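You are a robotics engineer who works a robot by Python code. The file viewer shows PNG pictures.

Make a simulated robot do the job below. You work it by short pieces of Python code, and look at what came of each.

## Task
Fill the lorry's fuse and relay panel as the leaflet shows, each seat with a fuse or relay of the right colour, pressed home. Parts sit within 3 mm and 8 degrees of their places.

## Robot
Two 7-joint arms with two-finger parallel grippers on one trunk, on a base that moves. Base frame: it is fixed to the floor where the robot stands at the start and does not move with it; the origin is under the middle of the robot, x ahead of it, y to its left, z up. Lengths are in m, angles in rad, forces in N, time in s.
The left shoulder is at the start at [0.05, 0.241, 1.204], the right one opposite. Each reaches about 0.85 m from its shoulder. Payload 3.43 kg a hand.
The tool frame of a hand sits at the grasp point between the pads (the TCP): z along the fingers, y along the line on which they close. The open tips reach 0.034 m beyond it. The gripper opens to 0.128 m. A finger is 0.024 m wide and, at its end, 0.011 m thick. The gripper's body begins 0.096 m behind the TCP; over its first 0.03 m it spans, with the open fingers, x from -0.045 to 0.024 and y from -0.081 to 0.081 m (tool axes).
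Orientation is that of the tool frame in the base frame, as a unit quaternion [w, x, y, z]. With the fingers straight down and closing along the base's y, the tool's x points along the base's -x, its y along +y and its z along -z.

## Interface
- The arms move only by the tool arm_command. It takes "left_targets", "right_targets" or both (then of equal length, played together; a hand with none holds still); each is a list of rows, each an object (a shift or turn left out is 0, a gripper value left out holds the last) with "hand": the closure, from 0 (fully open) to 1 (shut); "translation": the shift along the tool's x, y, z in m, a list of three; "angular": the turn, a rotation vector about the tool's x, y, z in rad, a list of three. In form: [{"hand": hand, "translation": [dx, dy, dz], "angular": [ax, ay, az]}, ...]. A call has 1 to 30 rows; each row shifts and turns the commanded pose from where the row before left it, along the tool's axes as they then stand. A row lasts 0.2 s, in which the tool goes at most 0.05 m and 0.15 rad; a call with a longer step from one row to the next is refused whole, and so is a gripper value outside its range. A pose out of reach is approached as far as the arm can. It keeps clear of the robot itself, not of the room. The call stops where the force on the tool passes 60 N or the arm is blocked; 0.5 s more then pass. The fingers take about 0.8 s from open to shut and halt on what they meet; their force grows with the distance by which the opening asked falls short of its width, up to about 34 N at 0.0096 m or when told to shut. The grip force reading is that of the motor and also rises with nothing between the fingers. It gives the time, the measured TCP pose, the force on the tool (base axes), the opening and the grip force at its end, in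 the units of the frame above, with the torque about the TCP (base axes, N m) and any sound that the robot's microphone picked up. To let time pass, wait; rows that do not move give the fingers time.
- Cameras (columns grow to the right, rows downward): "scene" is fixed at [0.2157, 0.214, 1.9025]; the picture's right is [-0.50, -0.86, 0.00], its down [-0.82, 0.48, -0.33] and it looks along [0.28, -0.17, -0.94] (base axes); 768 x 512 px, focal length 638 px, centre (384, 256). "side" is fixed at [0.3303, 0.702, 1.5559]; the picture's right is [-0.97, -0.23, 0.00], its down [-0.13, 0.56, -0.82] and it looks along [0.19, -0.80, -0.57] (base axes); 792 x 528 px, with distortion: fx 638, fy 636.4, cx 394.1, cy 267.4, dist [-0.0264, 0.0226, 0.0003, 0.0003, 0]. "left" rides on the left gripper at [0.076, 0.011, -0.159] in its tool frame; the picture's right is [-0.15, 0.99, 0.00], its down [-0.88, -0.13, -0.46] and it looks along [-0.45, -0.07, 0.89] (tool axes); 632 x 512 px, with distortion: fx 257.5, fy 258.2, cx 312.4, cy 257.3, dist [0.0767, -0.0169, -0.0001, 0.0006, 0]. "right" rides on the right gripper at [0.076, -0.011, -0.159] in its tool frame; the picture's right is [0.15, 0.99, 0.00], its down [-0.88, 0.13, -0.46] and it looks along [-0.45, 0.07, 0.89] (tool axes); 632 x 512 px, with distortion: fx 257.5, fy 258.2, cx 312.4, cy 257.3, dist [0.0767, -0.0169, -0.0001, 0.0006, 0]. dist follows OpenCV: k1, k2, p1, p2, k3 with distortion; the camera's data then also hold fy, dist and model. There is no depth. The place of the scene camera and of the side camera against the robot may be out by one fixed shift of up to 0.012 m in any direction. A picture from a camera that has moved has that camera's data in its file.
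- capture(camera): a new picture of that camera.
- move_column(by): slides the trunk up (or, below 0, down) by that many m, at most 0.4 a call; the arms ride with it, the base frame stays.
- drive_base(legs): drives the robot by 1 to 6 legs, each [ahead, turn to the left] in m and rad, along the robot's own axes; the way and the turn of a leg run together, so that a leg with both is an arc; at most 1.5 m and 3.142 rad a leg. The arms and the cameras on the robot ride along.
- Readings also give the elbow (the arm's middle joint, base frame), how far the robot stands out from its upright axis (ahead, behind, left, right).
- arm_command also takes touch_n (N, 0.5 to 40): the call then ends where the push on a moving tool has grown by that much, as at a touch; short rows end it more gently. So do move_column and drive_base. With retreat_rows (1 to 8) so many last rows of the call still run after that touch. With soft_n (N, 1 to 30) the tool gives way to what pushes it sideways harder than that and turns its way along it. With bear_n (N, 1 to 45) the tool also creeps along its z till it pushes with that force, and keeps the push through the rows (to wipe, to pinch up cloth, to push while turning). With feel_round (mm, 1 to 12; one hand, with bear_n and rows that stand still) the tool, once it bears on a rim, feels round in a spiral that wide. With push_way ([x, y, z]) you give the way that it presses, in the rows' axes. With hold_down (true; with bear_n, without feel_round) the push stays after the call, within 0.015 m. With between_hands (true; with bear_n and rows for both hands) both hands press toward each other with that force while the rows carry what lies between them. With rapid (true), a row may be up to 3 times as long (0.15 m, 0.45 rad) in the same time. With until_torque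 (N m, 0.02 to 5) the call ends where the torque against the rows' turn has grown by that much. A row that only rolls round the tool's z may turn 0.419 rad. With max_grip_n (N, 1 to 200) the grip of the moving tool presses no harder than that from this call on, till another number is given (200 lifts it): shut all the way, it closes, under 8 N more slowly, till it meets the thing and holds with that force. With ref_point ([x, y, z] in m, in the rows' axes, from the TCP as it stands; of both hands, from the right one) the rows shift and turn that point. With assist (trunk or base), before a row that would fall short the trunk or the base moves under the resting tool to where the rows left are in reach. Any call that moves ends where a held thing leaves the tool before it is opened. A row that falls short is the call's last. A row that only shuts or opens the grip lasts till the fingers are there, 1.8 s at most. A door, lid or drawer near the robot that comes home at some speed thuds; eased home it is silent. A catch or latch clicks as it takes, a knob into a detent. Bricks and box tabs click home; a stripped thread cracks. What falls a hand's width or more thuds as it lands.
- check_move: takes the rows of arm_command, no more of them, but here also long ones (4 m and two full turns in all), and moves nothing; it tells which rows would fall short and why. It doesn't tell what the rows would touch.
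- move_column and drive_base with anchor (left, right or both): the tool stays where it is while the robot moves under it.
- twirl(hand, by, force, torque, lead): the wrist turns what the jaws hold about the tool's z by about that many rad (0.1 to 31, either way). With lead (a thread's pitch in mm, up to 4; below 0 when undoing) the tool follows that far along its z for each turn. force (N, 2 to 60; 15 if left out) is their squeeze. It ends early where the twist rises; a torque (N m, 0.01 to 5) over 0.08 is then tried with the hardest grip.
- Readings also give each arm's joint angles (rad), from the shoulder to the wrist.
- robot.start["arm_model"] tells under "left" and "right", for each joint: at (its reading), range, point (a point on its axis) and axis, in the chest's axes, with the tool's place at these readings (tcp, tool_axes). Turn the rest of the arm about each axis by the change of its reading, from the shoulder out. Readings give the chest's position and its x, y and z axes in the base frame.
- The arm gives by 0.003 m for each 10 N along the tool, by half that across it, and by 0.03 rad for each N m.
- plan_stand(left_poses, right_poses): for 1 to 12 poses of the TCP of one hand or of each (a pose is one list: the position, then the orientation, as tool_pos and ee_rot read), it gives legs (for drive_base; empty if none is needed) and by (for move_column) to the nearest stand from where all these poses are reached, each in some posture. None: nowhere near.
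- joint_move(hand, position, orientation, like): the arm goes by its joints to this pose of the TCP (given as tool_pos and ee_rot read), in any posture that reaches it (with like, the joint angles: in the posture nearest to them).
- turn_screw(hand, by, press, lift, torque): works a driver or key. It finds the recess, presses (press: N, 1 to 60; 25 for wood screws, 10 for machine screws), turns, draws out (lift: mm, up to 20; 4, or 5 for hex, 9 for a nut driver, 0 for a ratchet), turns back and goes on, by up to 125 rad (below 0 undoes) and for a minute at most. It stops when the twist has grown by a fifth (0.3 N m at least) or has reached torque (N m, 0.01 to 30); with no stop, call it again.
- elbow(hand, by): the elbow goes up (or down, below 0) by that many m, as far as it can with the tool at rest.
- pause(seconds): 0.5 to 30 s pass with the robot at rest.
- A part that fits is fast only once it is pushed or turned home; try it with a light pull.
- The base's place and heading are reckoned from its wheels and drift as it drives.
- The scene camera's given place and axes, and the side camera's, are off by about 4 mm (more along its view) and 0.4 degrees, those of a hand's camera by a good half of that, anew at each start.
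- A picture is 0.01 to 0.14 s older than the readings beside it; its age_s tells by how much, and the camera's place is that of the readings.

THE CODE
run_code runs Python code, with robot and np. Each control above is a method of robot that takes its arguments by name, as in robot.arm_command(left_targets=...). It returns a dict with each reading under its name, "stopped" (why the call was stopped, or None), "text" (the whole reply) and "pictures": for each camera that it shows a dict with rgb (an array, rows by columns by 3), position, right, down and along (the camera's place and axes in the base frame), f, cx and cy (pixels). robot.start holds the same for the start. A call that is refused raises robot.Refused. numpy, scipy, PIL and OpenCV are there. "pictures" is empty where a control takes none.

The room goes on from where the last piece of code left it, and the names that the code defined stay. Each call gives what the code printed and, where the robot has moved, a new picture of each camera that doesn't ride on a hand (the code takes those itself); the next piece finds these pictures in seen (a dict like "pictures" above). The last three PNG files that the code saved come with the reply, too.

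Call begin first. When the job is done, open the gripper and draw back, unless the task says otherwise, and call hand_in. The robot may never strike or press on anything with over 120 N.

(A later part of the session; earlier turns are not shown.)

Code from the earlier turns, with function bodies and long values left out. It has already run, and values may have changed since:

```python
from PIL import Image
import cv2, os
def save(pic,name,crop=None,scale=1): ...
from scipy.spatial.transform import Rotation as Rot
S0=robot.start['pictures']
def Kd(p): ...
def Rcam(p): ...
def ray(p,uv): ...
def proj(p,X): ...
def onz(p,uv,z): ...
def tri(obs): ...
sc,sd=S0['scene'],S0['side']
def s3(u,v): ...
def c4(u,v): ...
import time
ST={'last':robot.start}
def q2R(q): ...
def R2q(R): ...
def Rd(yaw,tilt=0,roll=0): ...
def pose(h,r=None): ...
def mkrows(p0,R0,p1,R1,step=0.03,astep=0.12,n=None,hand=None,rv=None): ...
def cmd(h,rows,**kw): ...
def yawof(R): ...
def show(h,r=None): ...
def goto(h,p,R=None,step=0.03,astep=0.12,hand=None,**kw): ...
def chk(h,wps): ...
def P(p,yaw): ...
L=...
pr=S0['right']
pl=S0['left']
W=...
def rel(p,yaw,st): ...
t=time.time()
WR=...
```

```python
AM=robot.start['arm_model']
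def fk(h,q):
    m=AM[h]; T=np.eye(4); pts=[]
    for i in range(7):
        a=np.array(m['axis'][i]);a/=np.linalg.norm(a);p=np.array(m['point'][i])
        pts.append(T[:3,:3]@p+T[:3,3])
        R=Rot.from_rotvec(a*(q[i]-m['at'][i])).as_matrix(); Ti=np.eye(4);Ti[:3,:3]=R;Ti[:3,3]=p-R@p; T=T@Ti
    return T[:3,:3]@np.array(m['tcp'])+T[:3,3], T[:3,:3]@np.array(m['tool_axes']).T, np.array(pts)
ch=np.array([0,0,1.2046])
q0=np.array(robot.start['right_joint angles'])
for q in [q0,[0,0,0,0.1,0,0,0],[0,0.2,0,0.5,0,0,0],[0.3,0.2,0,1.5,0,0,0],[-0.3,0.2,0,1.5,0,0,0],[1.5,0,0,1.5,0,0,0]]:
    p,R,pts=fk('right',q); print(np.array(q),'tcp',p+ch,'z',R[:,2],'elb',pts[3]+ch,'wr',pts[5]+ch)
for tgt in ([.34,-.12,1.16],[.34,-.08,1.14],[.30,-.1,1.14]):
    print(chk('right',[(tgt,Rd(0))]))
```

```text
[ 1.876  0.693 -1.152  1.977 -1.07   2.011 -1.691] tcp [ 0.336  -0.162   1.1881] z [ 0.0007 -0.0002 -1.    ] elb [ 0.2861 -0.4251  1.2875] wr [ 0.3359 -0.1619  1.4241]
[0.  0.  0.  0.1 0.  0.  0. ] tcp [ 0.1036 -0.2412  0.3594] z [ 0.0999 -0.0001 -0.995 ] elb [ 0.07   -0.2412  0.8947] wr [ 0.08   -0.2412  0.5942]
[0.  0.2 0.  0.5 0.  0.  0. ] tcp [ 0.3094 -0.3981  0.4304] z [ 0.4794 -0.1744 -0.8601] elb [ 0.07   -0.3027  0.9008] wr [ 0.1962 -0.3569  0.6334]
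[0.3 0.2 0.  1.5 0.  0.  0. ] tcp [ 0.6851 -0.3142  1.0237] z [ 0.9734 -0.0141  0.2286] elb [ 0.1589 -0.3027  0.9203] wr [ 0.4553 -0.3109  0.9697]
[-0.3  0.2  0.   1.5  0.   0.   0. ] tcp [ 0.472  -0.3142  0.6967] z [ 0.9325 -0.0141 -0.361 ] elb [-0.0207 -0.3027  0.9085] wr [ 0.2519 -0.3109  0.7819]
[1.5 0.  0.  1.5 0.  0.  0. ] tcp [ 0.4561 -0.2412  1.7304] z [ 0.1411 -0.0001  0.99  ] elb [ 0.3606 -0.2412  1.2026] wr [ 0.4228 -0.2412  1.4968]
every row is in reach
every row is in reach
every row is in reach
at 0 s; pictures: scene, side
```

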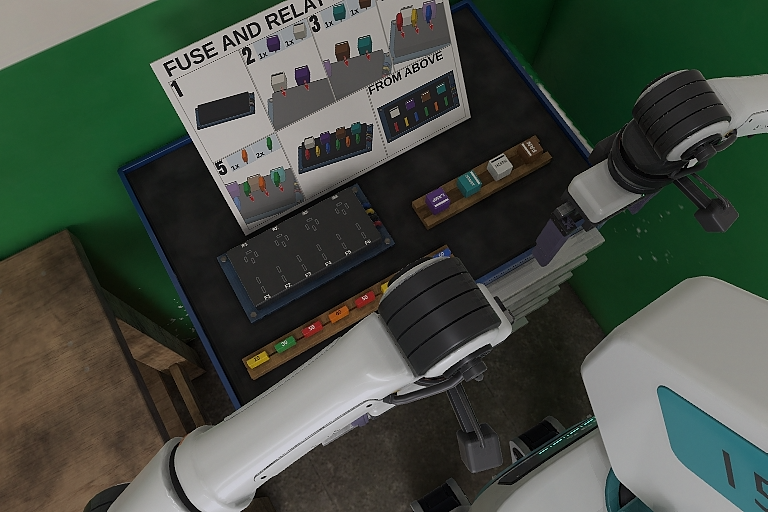

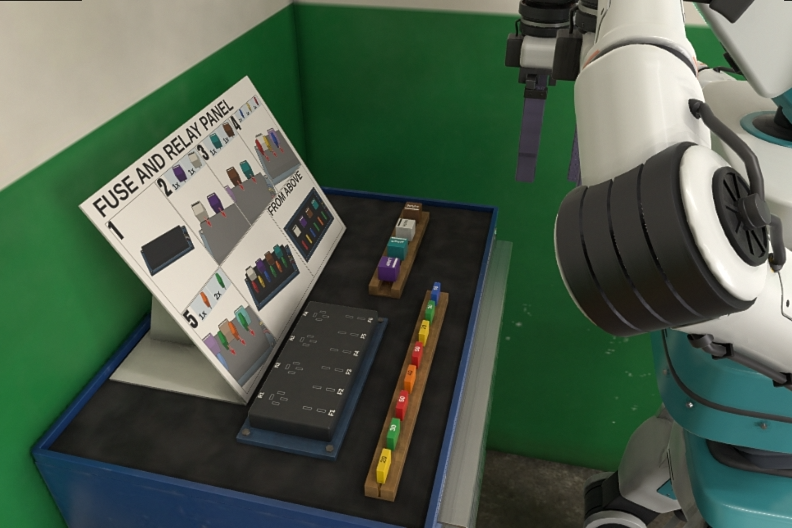

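```python
r=goto('right',[.32,-.125,1.18],Rd(0)); show('right'); print(r['right_elbow'],r['stands out'])
r=robot.elbow(hand='right',by=0.15); ST['last']=r; print(r['text'])
```

```text
right t 0.9 p [ 0.3196 -0.1244  1.179 ] yaw -0.11 z [ 0.  0. -1.] F [0.0, 0.9, -0.5] T [0.02, 0.03, 0.0] open 0.1282 g 0.0
[0.2878, -0.4053, 1.3158] [0.368, 0.28, 0.461, 0.47]
clock: 2.6
left_tool_pos: [0.277, 0.1267, 1.2692]
left_ee_rot: [0.0, 0.0, 1.0, 0.0]
left_wrist_force: [0.0, -0.5, -1.0]
left_ft_torque: [-0.03, 0.0, 0.0]
left_opening: 0.1276
left_gripper_force: 0.1
left_joint angles: [2.224, 0.579, -1.241, 1.866, -0.777, 1.981, -1.583]
left_elbow: [0.2614, 0.3952, 1.3697]
right_tool_pos: [0.3199, -0.1242, 1.1789]
right_ee_rot: [0.0, 0.001, 1.0, 0.001]
right_wrist_force: [0.0, 0.6, 0.1]
right_ft_torque: [-0.04, 0.0, 0.03]
right_opening: 0.1282
right_gripper_force: 0.0
right_joint angles: [2.806, 0.48, -2.234, 2.0, -0.571, 1.347, -2.128]
right_elbow: [0.1545, -0.3694, 1.4646]
trunk travel left (down, up): [-0.375, 0.026]
robot x, y, heading: [0.0031, 0.0004, -0.0]
stands out: [0.367, 0.28, 0.461, 0.439]
chest position: [-0.0004, 0.0003, 1.2042]
chest axes: [[1.0, 0.0, 0.0003], [0.0, 1.0, -0.0003], [-0.0003, 0.0003, 1.0]]
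at 3 s; pictures: scene, side
```

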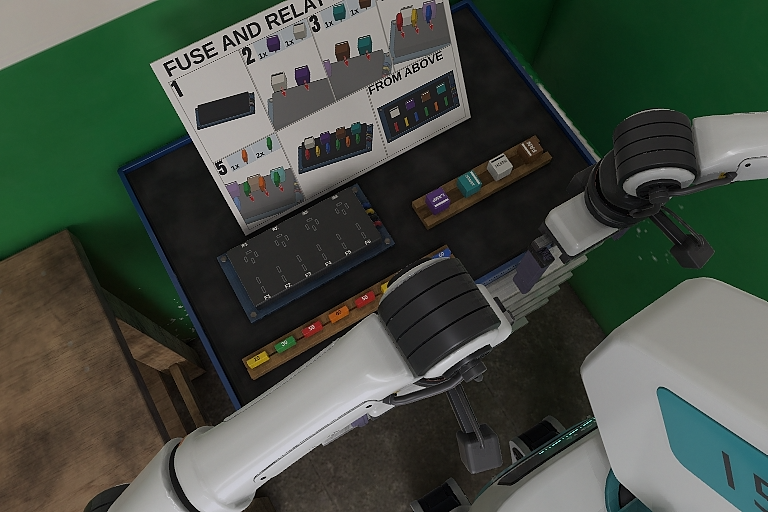

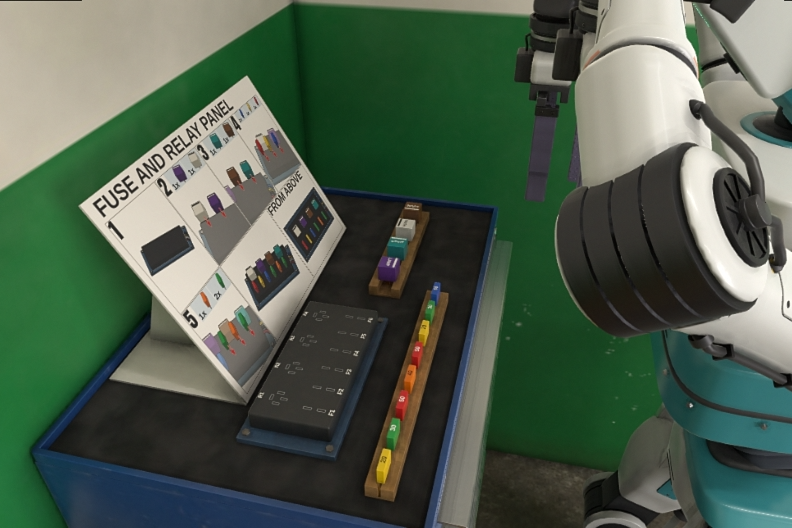

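```python
r=robot.drive_base(legs=[[0.06,0],[0,-0.698]]); ST['last']=r; print(r['text'])
```

```text
clock: 5.6
left_tool_pos: [0.3531, -0.0859, 1.2682]
left_ee_rot: [0.0, 0.35, 0.937, 0.001]
left_wrist_force: [-1.0, 0.4, -0.7]
left_ft_torque: [0.03, 0.03, 0.0]
left_opening: 0.1276
left_gripper_force: 0.1
left_joint angles: [2.224, 0.579, -1.241, 1.866, -0.778, 1.981, -1.583]
left_elbow: [0.515, 0.1288, 1.3724]
right_tool_pos: [0.2215, -0.3047, 1.1796]
right_ee_rot: [0.0, 0.349, 0.937, 0.0]
right_wrist_force: [-0.3, 1.2, 0.5]
right_ft_torque: [-0.03, -0.03, 0.07]
right_opening: 0.1282
right_gripper_force: 0.1
right_joint angles: [2.805, 0.482, -2.231, 2.004, -0.574, 1.347, -2.124]
right_elbow: [-0.0666, -0.3788, 1.4656]
trunk travel left (down, up): [-0.375, 0.026]
robot x, y, heading: [0.0603, -0.0051, -0.712]
stands out: [0.367, 0.28, 0.461, 0.44]
chest position: [0.0606, -0.0006, 1.2044]
chest axes: [[0.7558, -0.6548, 0.0], [0.6548, 0.7558, -0.0003], [0.0002, 0.0002, 1.0]]
at 6 s; pictures: scene, side
```

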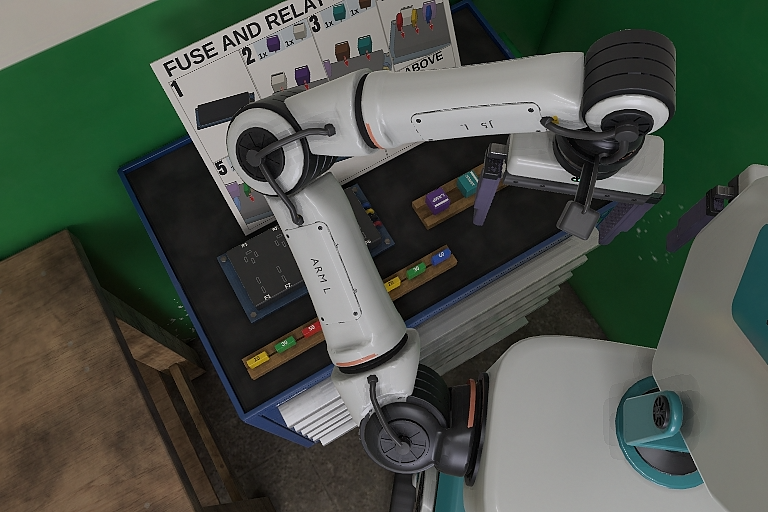

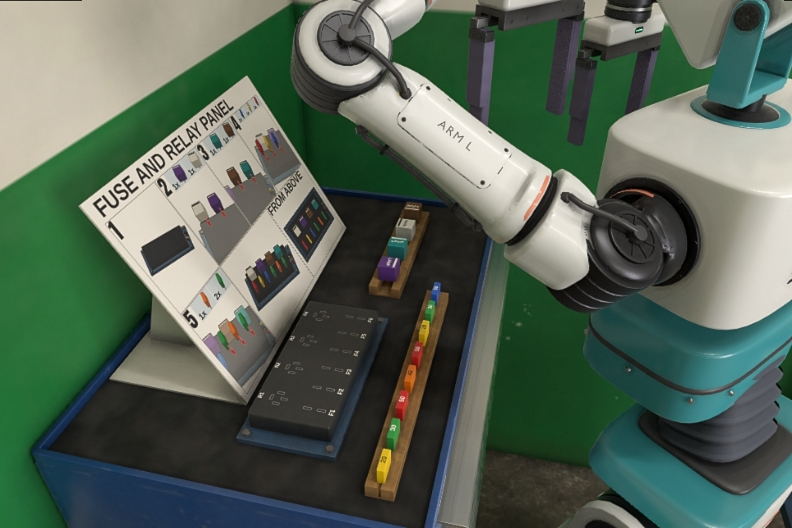

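```python
VIEWS=[]
def snap(tag,h='left',wait=0.6):
    r=robot.pause(seconds=wait); ST['last']=r
    c=robot.capture(camera=h); p=c['pictures'][h]; p=dict(p); p['tag']=tag; p['tp'],p['tR']=pose(h); p['q']=np.array(r[h+'_joint angles']); p['open']=r[h+'_opening']
    VIEWS.append(p); return p
print(chk('left',[([.5,.0,1.2],Rd(-15)),([.55,.15,1.13],Rd(0))]))
r=goto('left',[.5,.0,1.2],Rd(-15)); print(r['left_elbow'])
r=goto('left',[.55,.15,1.13],Rd(0)); show('left'); print(r['left_elbow'],r['left_joint angles'])
p=snap('panel0'); show('left'); save(p,'l.png',scale=2)
print({k:v for k,v in p.items() if k!='rgb'})
```

```text
left hand would fall short: row 4 (row 4: joint 1, 6 at its end (1 is at the shoulder); short by 0.052 m and 0.087 rad; another posture of the arm reaches the last pose; with assist the robot looks for a place from which the rows are in reach)
[0.5213, 0.2704, 1.316]
left t 9.0 p [0.5345 0.1026 1.1504] yaw -4.47 z [ 0.004  -0.0002 -1.    ] F [-0.5, 0.1, 0.1] T [-0.01, -0.03, 0.0] open 0.1276 g 0.0
[0.4744, 0.3652, 1.2503] [2.957, 1.452, -2.346, 2.114, -1.124, 2.011, -1.803]
left t 9.6 p [0.5344 0.1029 1.1503] yaw -4.47 z [ 0.004  -0.0002 -1.    ] F [0.3, -0.1, -0.3] T [-0.01, 0.01, 0.01] open 0.1276 g 0.0
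{'position': array([0.4573, 0.1212, 1.31  ]), 'right': array([0.224 , 0.9747, 0.0002]), 'down': array([ 0.8658, -0.199 ,  0.459 ]), 'along': array([ 0.4474, -0.1025, -0.8885]), 'f': 257.5, 'cx': 312.4, 'cy': 257.3, 'fy': 258.2, 'dist': array([ 0.0767, -0.0169, -0.0001,  0.0006,  0.    ]), 'model': 'radial', 'age_s': 0.035, 'tag': 'panel0', 'tp': array([0.5344, 0.1029, 1.1503]), 'tR': array([[-0.9969,  0.078 ,  0.004 ],
       [ 0.078 ,  0.997 , -0.0002],
       [-0.004 ,  0.0002, -1.    ]]), 'q': array([ 2.955,  1.452, -2.344,  2.114, -1.126,  2.011, -1.803]), 'open': 0.1276}
at 10 s; pictures: scene, side, l.png
```

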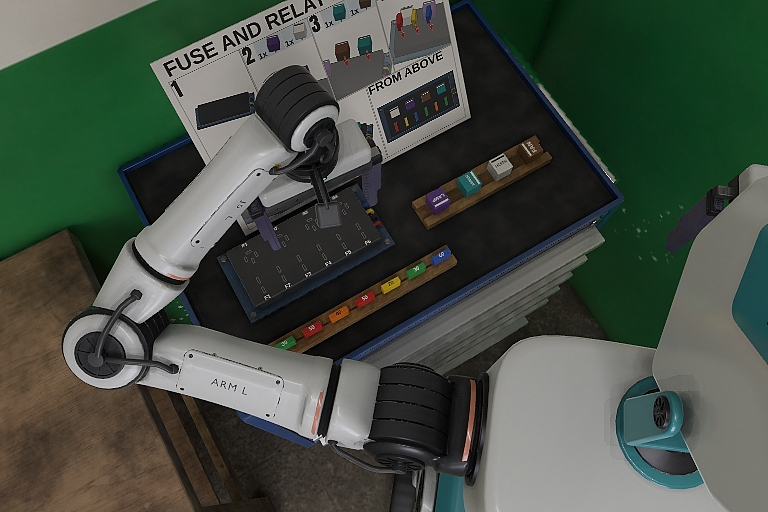

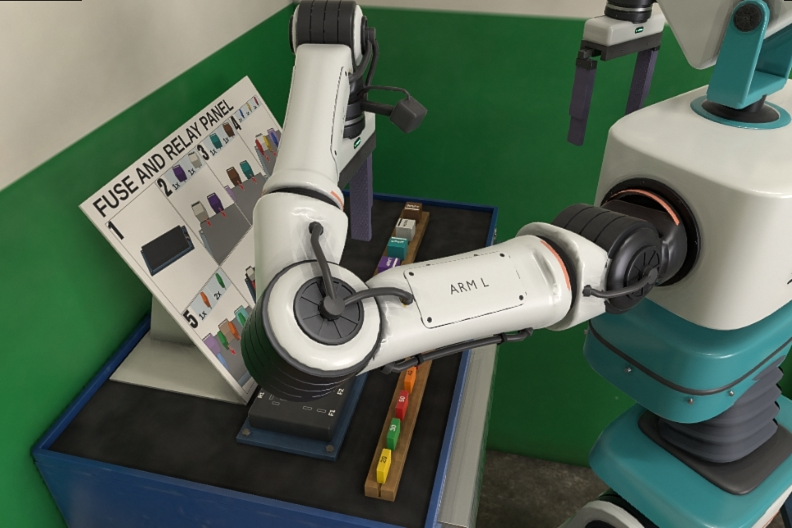

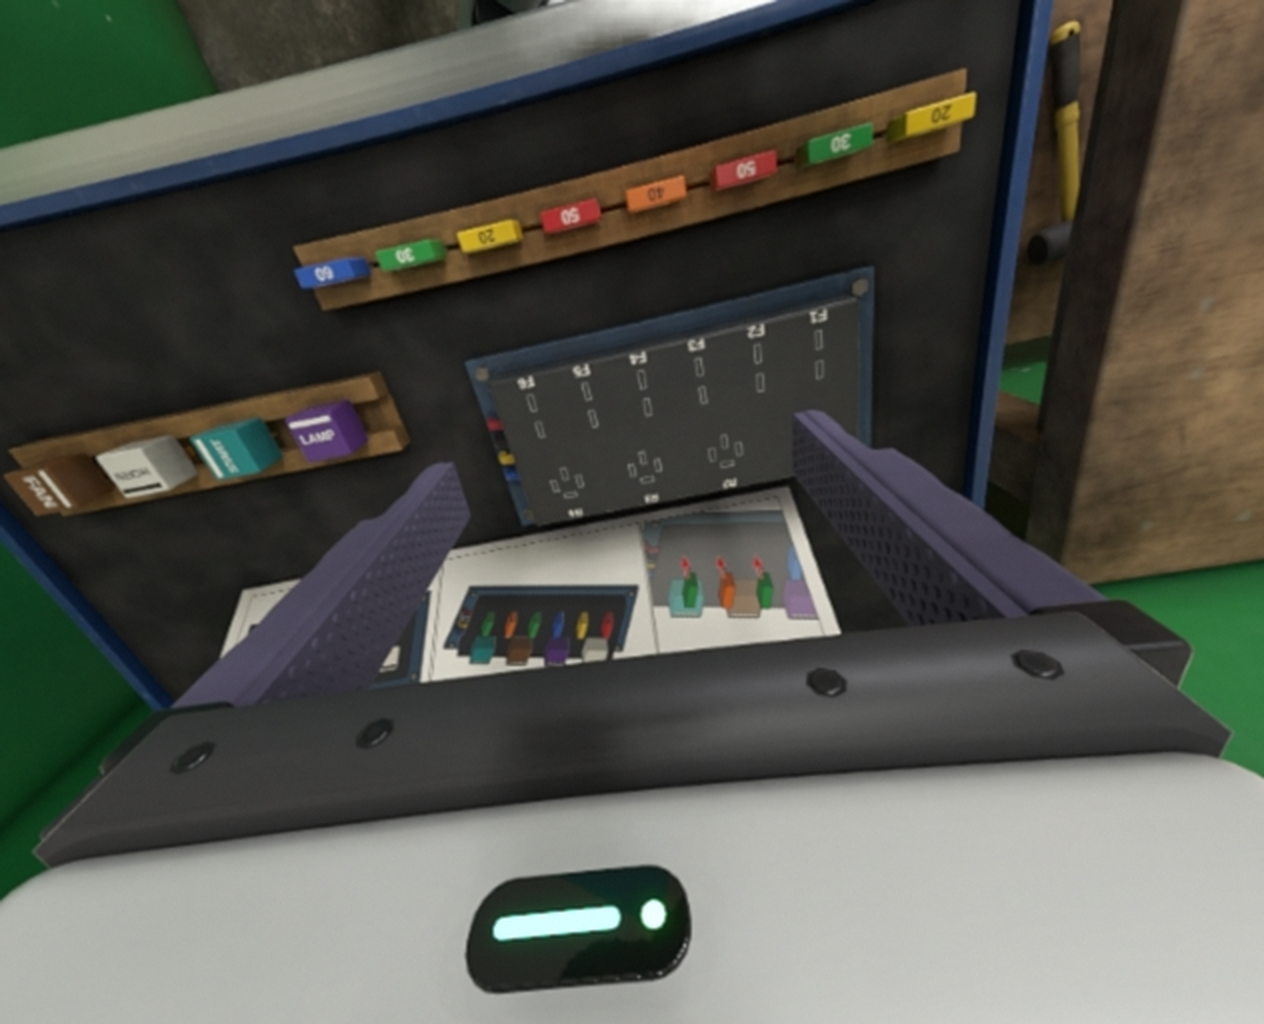

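```python
def cur_stand():
    r=ST['last']; c=r['chest position']; a=r['chest axes'][0]; return (c[0],c[1],np.degrees(np.arctan2(a[1],a[0])))
def emu(p,yaw,st):
    cs=cur_stand()
    q=Rot.from_euler('z',cs[2]-st[2],degrees=True).as_matrix()@(np.array(p)-np.array([st[0],st[1],0]))+np.array([cs[0],cs[1],0])
    return q,Rd(yaw+cs[2]-st[2])
print(cur_stand())
for st in [(0.08,0,-20),(0.1,0,-20),(0.12,0,-15),(0.08,-0.04,-20),(0.06,-0.04,-25),(0.06,0,-28),(0.08,-0.08,-15)]:
    print('==',st)
    for nm,seq in {'fan':[([.52,-.05,1.10],30),([.52,-.23,1.10],90),([.52,-.23,1.03],90)],'horn':[([.52,-.05,1.10],0),([.52,-.172,1.10],0),([.52,-.172,1.03],0)],'lamp':[([.52,-.05,1.10],90),([.52,-.059,1.10],180),([.52,-.059,1.03],180)],'R1':[([.55,.05,1.10],0),([.587,.229,1.09],0),([.587,.229,1.04],0)]}.items():
        print(nm,chk('left',[emu(p,y,st) for p,y in seq])[:170])
```

```text
(0.0605, -0.0008, np.float64(-40.93314496699486))
== (0.08, 0, -20)
fan every row is in reach
horn every row is in reach
lamp every row is in reach
R1 every row is in reach
== (0.1, 0, -20)
fan every row is in reach
horn every row is in reach
lamp every row is in reach
R1 every row is in reach
== (0.12, 0, -15)
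fan left hand would fall short: row 4 (row 4: the arm would meet the robot's body; short by 0.011 m and 0.07 rad; another posture of the arm reaches the last pose; with assis
horn every row is in reach
lamp every row is in reach
R1 every row is in reach
== (0.08, -0.04, -20)
fan every row is in reach
horn every row is in reach
lamp every row is in reach
R1 every row is in reach
== (0.06, -0.04, -25)
fan every row is in reach
horn every row is in reach
lamp every row is in reach
R1 every row is in reach
== (0.06, 0, -28)
fan every row is in reach
horn every row is in reach
lamp every row is in reach
R1 every row is in reach
== (0.08, -0.08, -15)
fan every row is in reach
horn every row is in reach
lamp every row is in reach
R1 every row is in reach
at 10 s; pictures: scene, side
```

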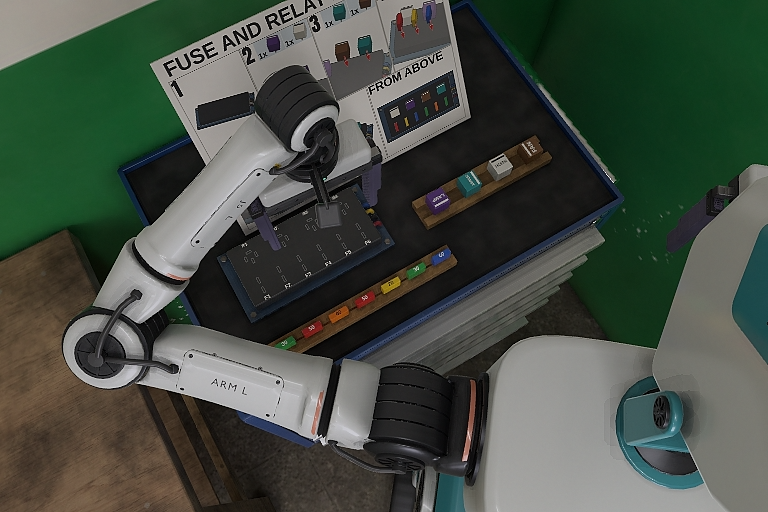

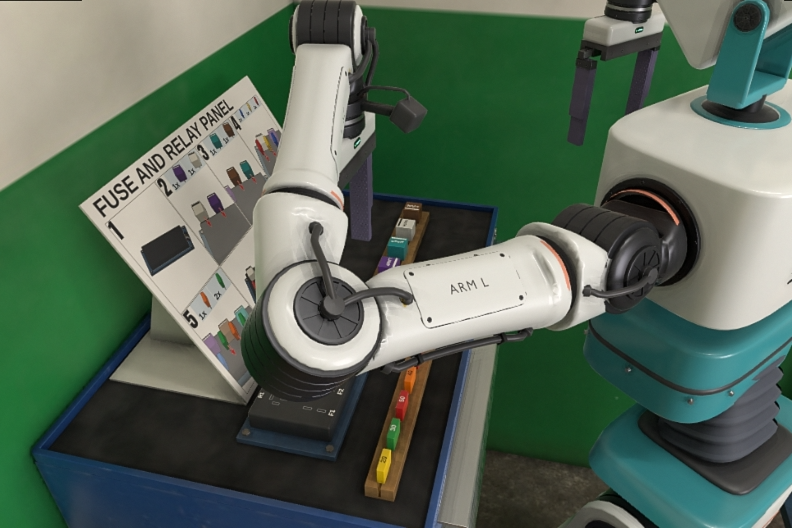

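```python
r=goto('left',[.50,-.02,1.14],Rd(-15)); show('left'); print(r['left_elbow'],r['left_joint angles'])
r=robot.drive_base(legs=[[0.02,0],[0,np.radians(21)]]); ST['last']=r; print(cur_stand()); show('left')
for nm,seq in {'fan':[([.52,-.05,1.10],30),([.52,-.23,1.10],90),([.52,-.23,1.03],90)],'horn':[([.52,-.05,1.10],0),([.52,-.172,1.10],0),([.52,-.172,1.03],0)],'lamp':[([.52,-.05,1.10],90),([.52,-.059,1.10],180),([.52,-.059,1.03],180)],'R1':[([.55,.05,1.10],0),([.587,.229,1.09],0),([.587,.229,1.04],0)],'g1':[([.5,.1,1.10],0),([.441,.245,1.09],90),([.441,.245,1.03],90)],'F1':[([.55,.05,1.10],0),([.535,.236,1.09],0),([.535,.236,1.04],0)]}.items():
    print(nm,chk('left',[(p,Rd(y)) for p,y in seq])[:170])
```

```text
left t 11.1 p [ 0.5015 -0.019   1.1405] yaw -15.17 z [-0.0025 -0.0037 -1.    ] F [-0.4, -0.5, 0.2] T [-0.04, -0.05, 0.02] open 0.1276 g 0.0
[0.508, 0.2792, 1.33] [2.498, 1.07, -2.044, 2.077, -1.033, 1.688, -1.756]
(0.0591, 0.0017, np.float64(-40.92073370188378))
left t 14.1 p [ 0.4989 -0.0162  1.1404] yaw -15.17 z [-0.0028 -0.0057 -1.    ] F [-0.1, -0.9, -0.6] T [0.05, 0.03, 0.03] open 0.1276 g 0.1
fan every row is in reach
horn every row is in reach
lamp every row is in reach
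R1 every row is in reach
g1 left hand would fall short: row 6 (row 6: joint 4 at its end (1 is at the shoulder); short by 0.018 m and 0.0 rad; the last pose is in reach with the trunk moved by -0.05
F1 every row is in reach
at 14 s; pictures: scene, side
```

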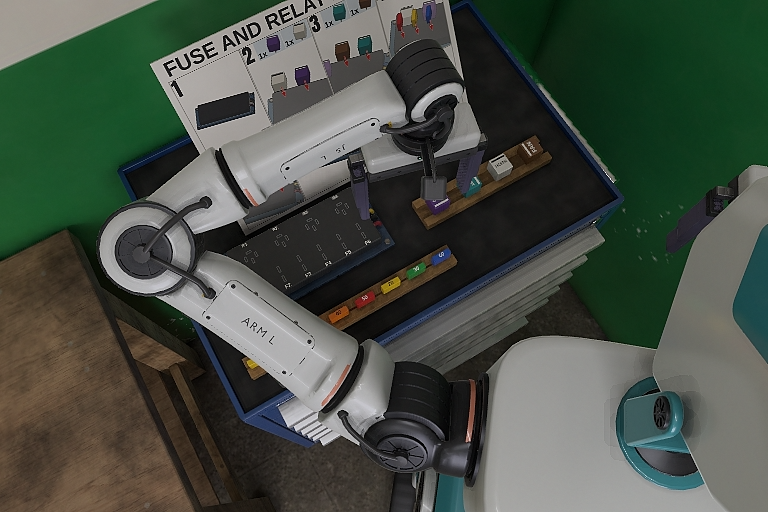

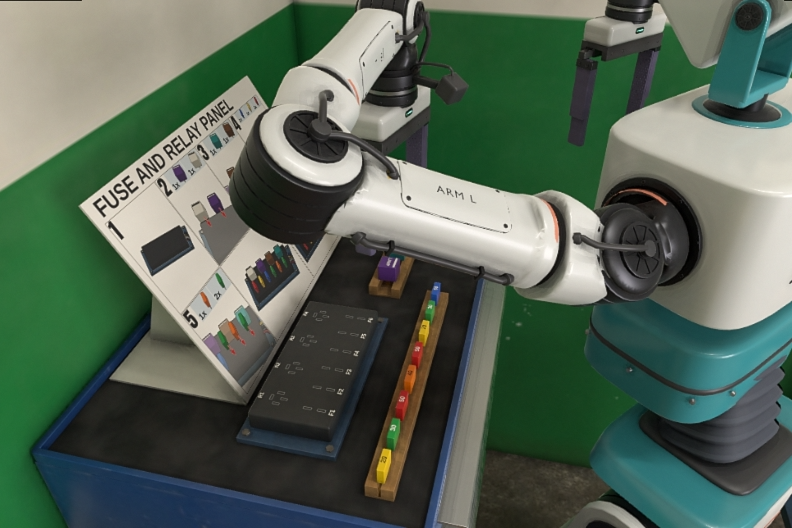

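```python
print(r['stopped']); print(r['text'])
```

```text
stopped in leg 1: the robot was blocked (base on something outside, ahead, 0.35 m up); the commanded pose is now the measured one
clock: 14.1
left_tool_pos: [0.4989, -0.0162, 1.1404]
left_ee_rot: [-0.001, 0.132, 0.991, -0.003]
left_wrist_force: [-0.1, -0.9, -0.6]
left_ft_torque: [0.05, 0.03, 0.03]
left_opening: 0.1276
left_gripper_force: 0.1
left_joint angles: [2.498, 1.072, -2.044, 2.079, -1.033, 1.688, -1.756]
left_elbow: [0.5108, 0.2816, 1.327]
right_tool_pos: [0.2192, -0.3015, 1.1793]
right_ee_rot: [0.0, 0.35, 0.937, 0.0]
right_wrist_force: [1.0, 0.1, -0.2]
right_ft_torque: [-0.01, 0.01, 0.01]
right_opening: 0.1282
right_gripper_force: 0.0
right_joint angles: [2.805, 0.482, -2.232, 2.005, -0.574, 1.346, -2.124]
right_elbow: [-0.0682, -0.3811, 1.4661]
trunk travel left (down, up): [-0.376, 0.025]
robot x, y, heading: [0.0583, 0.0023, -0.717]
stands out: [0.396, 0.28, 0.574, 0.44]
chest position: [0.0591, 0.0017, 1.2037]
chest axes: [[0.7556, -0.655, -0.0004], [0.655, 0.7556, 0.0], [0.0003, -0.0003, 1.0]]
stops so far: 1
stopped in leg 1: the robot was blocked (base on something outside, ahead, 0.35 m up); the commanded pose is now the measured one
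at 14 s; pictures: none, as the robot has not moved
```

```python
r=robot.drive_base(legs=[[0,np.radians(20)]]); ST['last']=r; print(r['stopped'],cur_stand()); show('left')
for nm,seq in {'fan':[([.52,-.05,1.10],30),([.52,-.23,1.10],90),([.52,-.23,1.03],90)],'horn':[([.52,-.05,1.10],0),([.52,-.172,1.10],0),([.52,-.172,1.03],0)],'lamp':[([.52,-.05,1.10],90),([.52,-.059,1.10],180),([.52,-.059,1.03],180)],'R1':[([.55,.05,1.10],0),([.587,.229,1.09],0),([.587,.229,1.04],0)],'g1':[([.5,.1,1.10],0),([.441,.245,1.09],90),([.441,.245,1.03],90)],'F1':[([.55,.05,1.10],0),([.535,.236,1.09],0),([.535,.236,1.04],0)]}.items():
    print(nm,chk('left',[(p,Rd(y)) for p,y in seq])[:170])
c=robot.capture(camera='right'); save(c['pictures']['right'],'r.png',scale=2)
```

```text
None (0.0588, 0.0017, np.float64(-20.45009354658572))
left t 15.7 p [0.4769 0.1395 1.1409] yaw 5.16 z [-0.0017 -0.0061 -1.    ] F [-0.4, -0.1, 1.4] T [0.02, -0.02, 0.02] open 0.1276 g 0.1
fan every row is in reach
horn every row is in reach
lamp every row is in reach
R1 every row is in reach
g1 every row is in reach
F1 every row is in reach
at 16 s; pictures: scene, side, r.png
```

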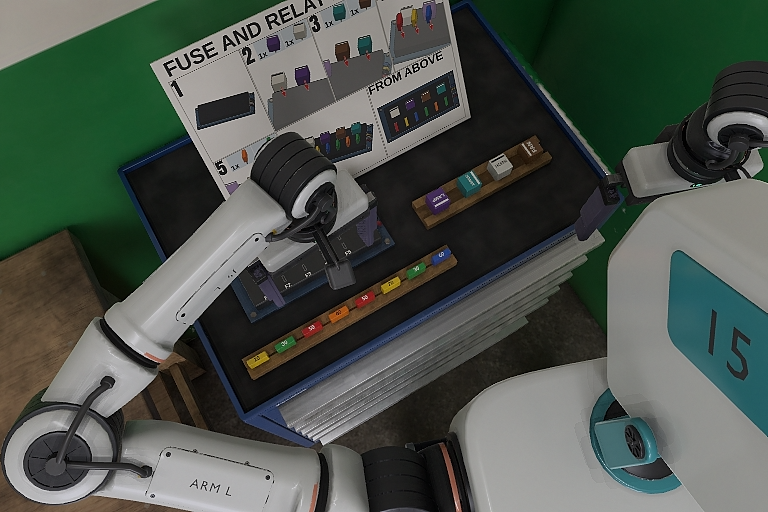

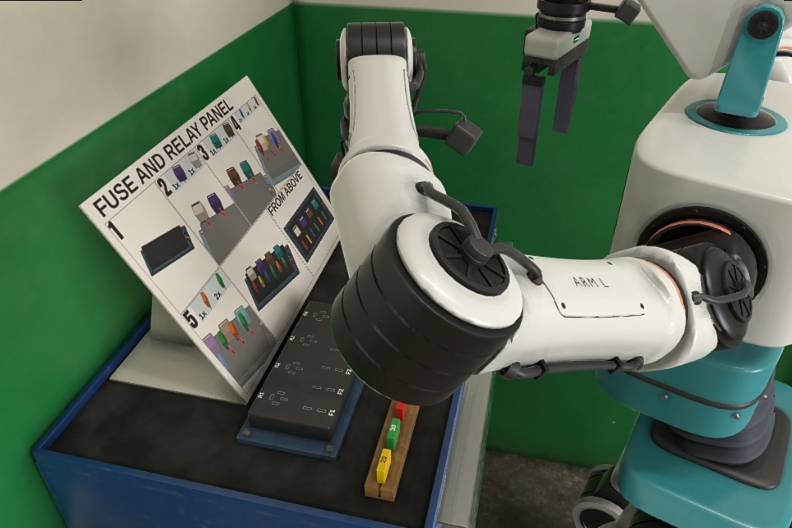

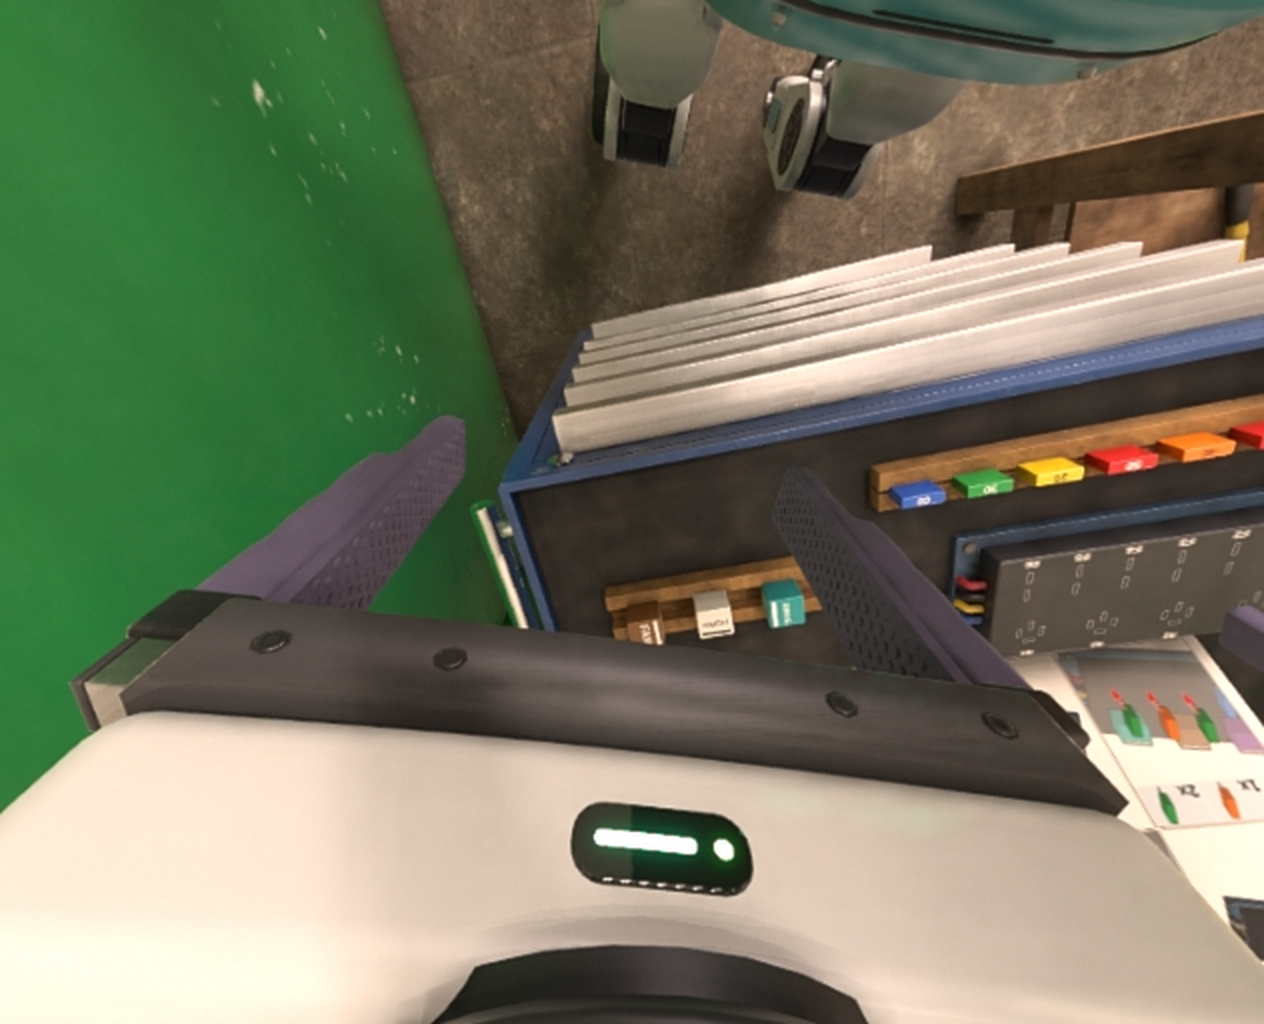

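```python
def goto_chk(h,p,R,**kw):
    t=chk(h,[(p,R)])
    if 'every row' not in t: print('CHK',p,t[:200]); return None
    return goto(h,p,R,**kw)
VIEWS=[]
for i,(p,y) in enumerate([([.56,.15,1.10],0),([.57,.09,1.085],0),([.57,.20,1.085],0),([.56,.15,1.085],-30),([.555,.15,1.085],45),([.55,.15,1.085],90),([.55,.13,1.085],135),([.55,.13,1.085],180)]):
    r=goto_chk('left',p,Rd(y))
    if r is None: continue
    v=snap('p%d'%i); show('left'); print('   ',v['q'],ST['last']['left_elbow'],ST['last']['chest position'])
def sheet(vs,name,cols=2,crop=(0,0,632,360),scale=1.3):
    ims=[Image.fromarray(v['rgb']).crop(crop) for v in vs]; w,h=ims[0].size; w=int(w*scale);h=int(h*scale)
    o=Image.new('RGB',(w*cols,h*((len(ims)+cols-1)//cols)))
    for i,im in enumerate(ims): o.paste(im.resize((w,h),Image.LANCZOS),((i%cols)*w,(i//cols)*h))
    o.save(name)
sheet(VIEWS[:4],'a.png'); sheet(VIEWS[4:],'b.png')
```

```text
left t 17.6 p [0.5624 0.151  1.1008] yaw 0.34 z [-0.     0.004 -1.   ] F [0.5, 0.3, 1.0] T [-0.02, 0.02, -0.01] open 0.1276 g 0.1
    [ 2.332  1.026 -2.107  1.845 -1.182  1.611 -2.058] [0.403, 0.4067, 1.3214] [0.0589, 0.002, 1.2039]
left t 19.2 p [0.5686 0.0903 1.0844] yaw -0.12 z [ 0.004 -0.006 -1.   ] F [0.7, 0.6, -0.2] T [-0.03, 0.01, -0.01] open 0.1276 g 0.0
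    [ 2.227  0.864 -2.065  1.787 -1.164  1.511 -1.981] [0.4309, 0.3622, 1.3285] [0.0589, 0.002, 1.2039]
left t 21.0 p [0.5703 0.1984 1.0854] yaw -0.23 z [ 0.002  0.002 -1.   ] F [0.2, 0.1, 0.0] T [-0.01, -0.02, -0.02] open 0.1276 g 0.1
    [ 2.323  1.166 -2.115  1.852 -1.265  1.651 -2.169] [0.3887, 0.4342, 1.2909] [0.0578, 0.0022, 1.2049]
left t 22.9 p [0.561  0.1502 1.0849] yaw -29.43 z [-0.0102  0.0006 -0.9999] F [0.0, -0.8, -0.4] T [-0.01, 0.0, 0.0] open 0.1276 g 0.1
    [ 2.262  1.049 -2.061  1.862 -1.215  1.604 -2.566] [0.4069, 0.4059, 1.3042] [0.0578, 0.0023, 1.2047]
left t 26.2 p [0.5546 0.1503 1.0845] yaw 44.77 z [ 0.0052 -0.0022 -1.    ] F [0.6, -0.5, -0.1] T [0.04, 0.03, -0.03] open 0.1276 g 0.2
    [ 2.33   1.051 -2.133  1.902 -1.206  1.569 -1.257] [0.4021, 0.4093, 1.3095] [0.0575, 0.0022, 1.2045]
left t 28.6 p [0.5491 0.1504 1.0857] yaw 89.84 z [ 0.  0. -1.] F [0.5, -1.0, -0.5] T [-0.03, -0.01, 0.01] open 0.1276 g 0.1
    [ 2.375  1.04  -2.182  1.913 -1.18   1.557 -0.471] [0.3967, 0.4084, 1.3227] [0.0576, 0.0027, 1.2033]
left t 30.9 p [0.5499 0.1296 1.0852] yaw 135.18 z [-0.0037  0.0015 -1.    ] F [-0.9, -0.2, -0.7] T [-0.01, 0.0, -0.01] open 0.1276 g 0.0
    [ 2.334  0.979 -2.147  1.89  -1.166  1.536  0.356] [0.4073, 0.3918, 1.3264] [0.0576, 0.0027, 1.2034]
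left t 33.3 p [0.5515 0.1294 1.086 ] yaw 179.66 z [ 0.004 -0.    -1.   ] F [0.7, 0.0, -0.5] T [0.0, -0.02, 0.01] open 0.1276 g 0.0
    [ 2.342  0.981 -2.157  1.892 -1.166  1.529  1.131] [0.4081, 0.3928, 1.3261] [0.0576, 0.0028, 1.2035]
at 33 s; pictures: scene, side, a.png, b.png
```

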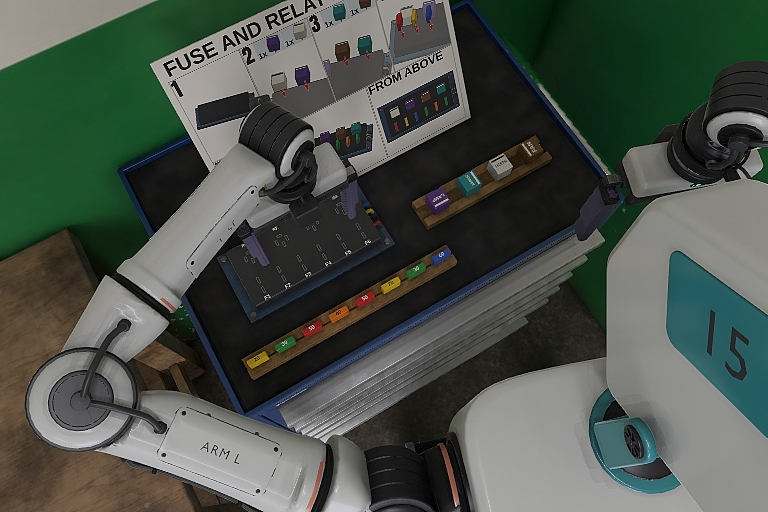

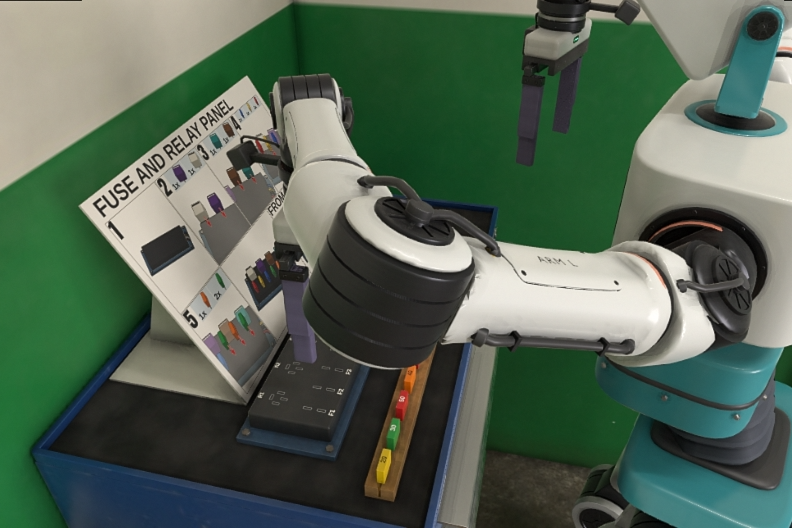

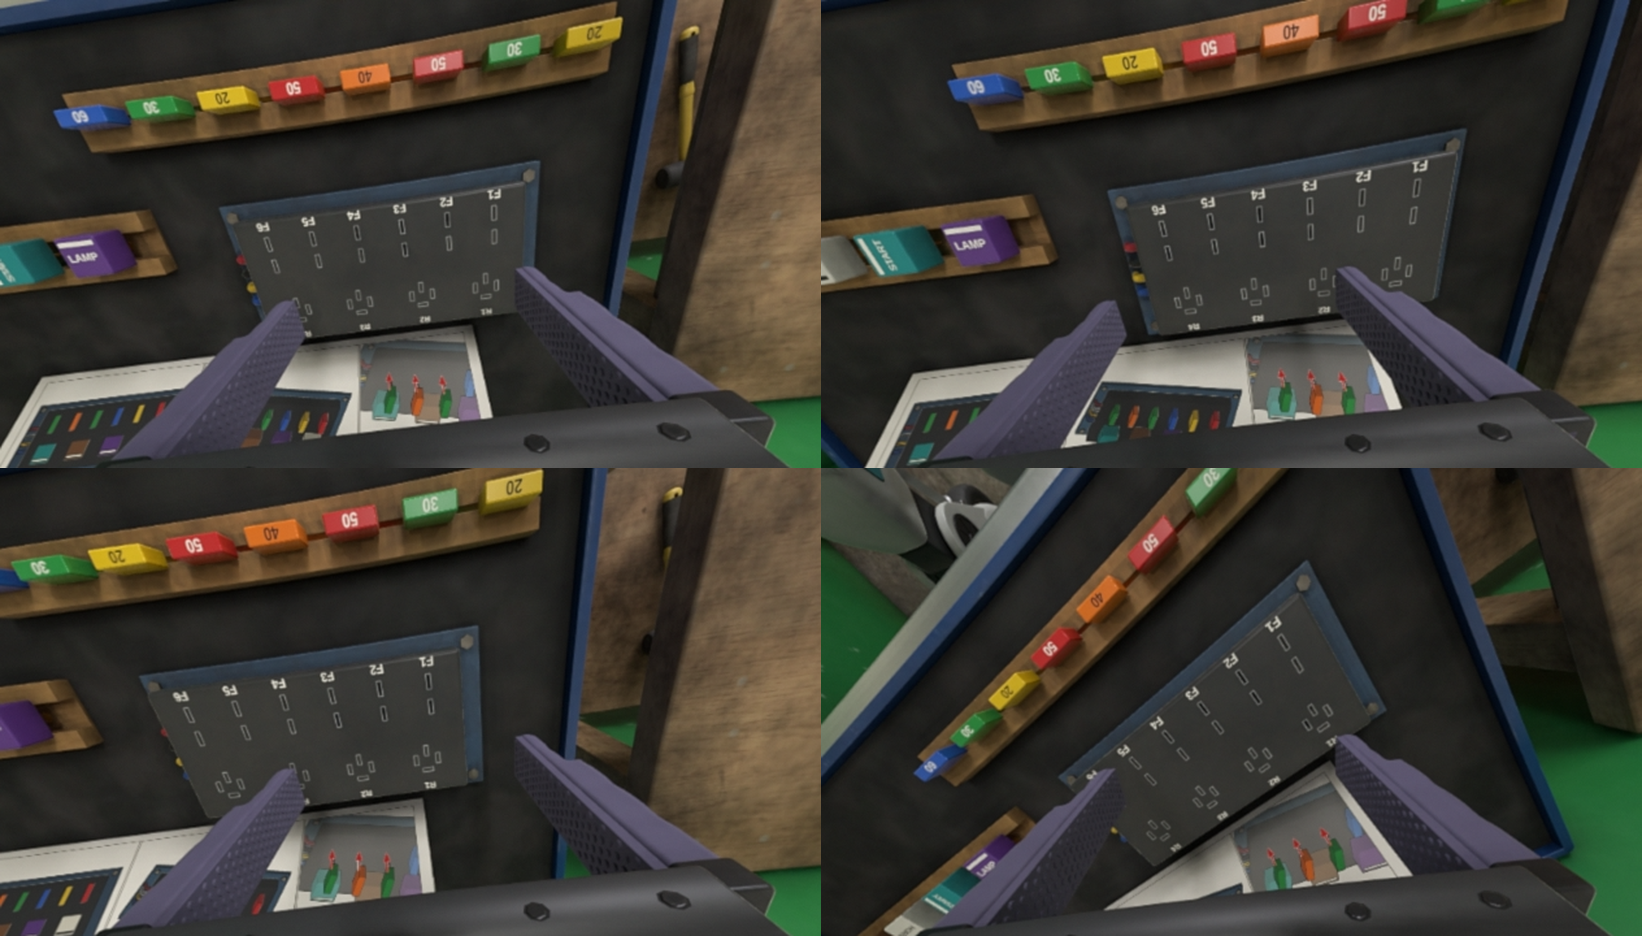

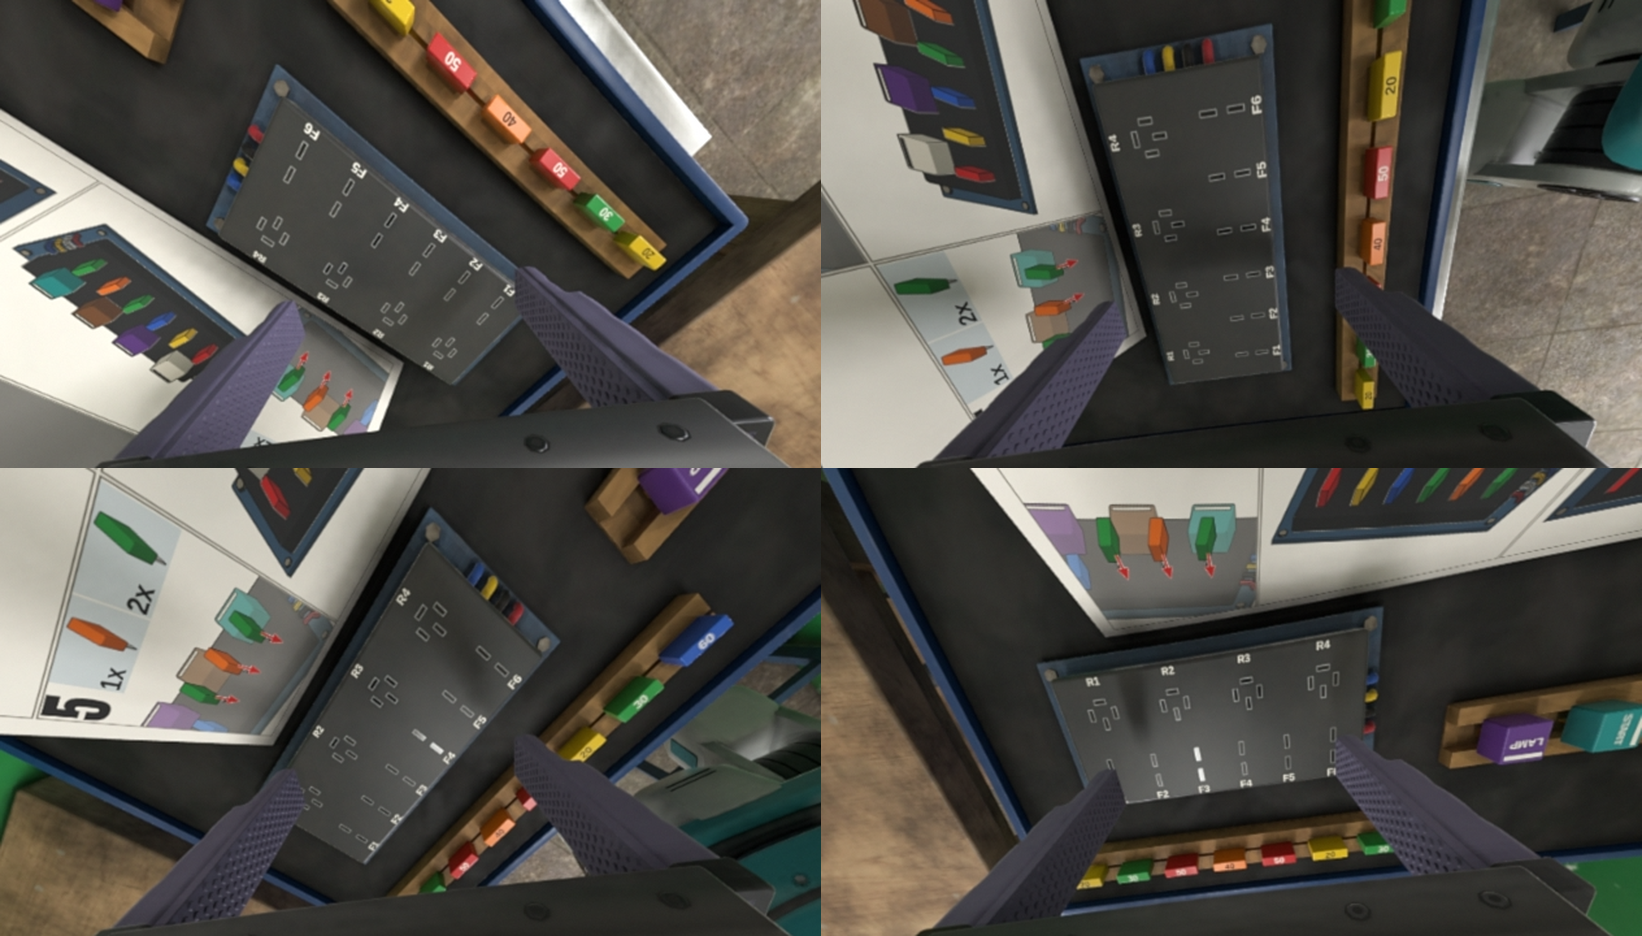

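```python
def ortho(p,z,x0,x1,y0,y1,res=0.0002,interp=cv2.INTER_CUBIC):
    # image: up = +x, left = +y
    xs=np.arange(x1,x0,-res); ys=np.arange(y1,y0,-res)
    X,Y=np.meshgrid(xs,ys,indexing='ij'); Pw=np.stack([X,Y,np.full_like(X,z)],-1)
    uv=projf(p,Pw.reshape(-1,3)).reshape(X.shape+(2,)).astype(np.float32)
    return cv2.remap(p['rgb'],uv[...,0],uv[...,1],interp)
def projf(p,X):
    K,d=Kd(p); Xc=(np.asarray(X,float)-np.array(p['position']))@Rcam(p)
    x=Xc[...,0]/Xc[...,2];y=Xc[...,1]/Xc[...,2];r2=x*x+y*y;k=1+d[0]*r2+d[1]*r2*r2+d[4]*r2**3
    xd=x*k+2*d[2]*x*y+d[3]*(r2+2*x*x); yd=y*k+d[2]*(r2+2*y*y)+2*d[3]*x*y
    return np.stack([K[0,0]*xd+K[0,2],K[1,1]*yd+K[1,2]],-1)
ims=[ortho(v,1.005,0.49,0.63,0.02,0.28,res=0.0004) for v in VIEWS]
o=np.vstack([np.hstack(ims[i:i+2]) for i in range(0,8,2)]); save(np.clip(o*1.5,0,255).astype(np.uint8),'a.png')
save(np.clip(ortho(VIEWS[5],1.005,0.50,0.62,0.04,0.18,res=0.0001)*1.8,0,255).astype(np.uint8),'b.png')
for v in VIEWS:
    Rc=Rcam(v); print(v['tR'].T@(v['position']-v['tp']), Rot.from_matrix(v['tR'].T@Rc).as_rotvec())
```

```text
[ 0.0775  0.0103 -0.1591] [-0.3488 -0.4038  1.6829]
[ 0.0787  0.011  -0.1595] [-0.3487 -0.4045  1.6821]
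[ 0.0764  0.0103 -0.1583] [-0.3493 -0.4045  1.6816]
[ 0.0771  0.0094 -0.1594] [-0.3504 -0.4056  1.6829]
[ 0.0774  0.0114 -0.1586] [-0.3537 -0.4049  1.6825]
[ 0.0764  0.0118 -0.1582] [-0.3539 -0.4074  1.684 ]
[ 0.0769  0.0115 -0.1592] [-0.3489 -0.4058  1.6813]
[ 0.0757  0.0105 -0.1577] [-0.3517 -0.4066  1.6809]
at 33 s; pictures: a.png, b.png
```

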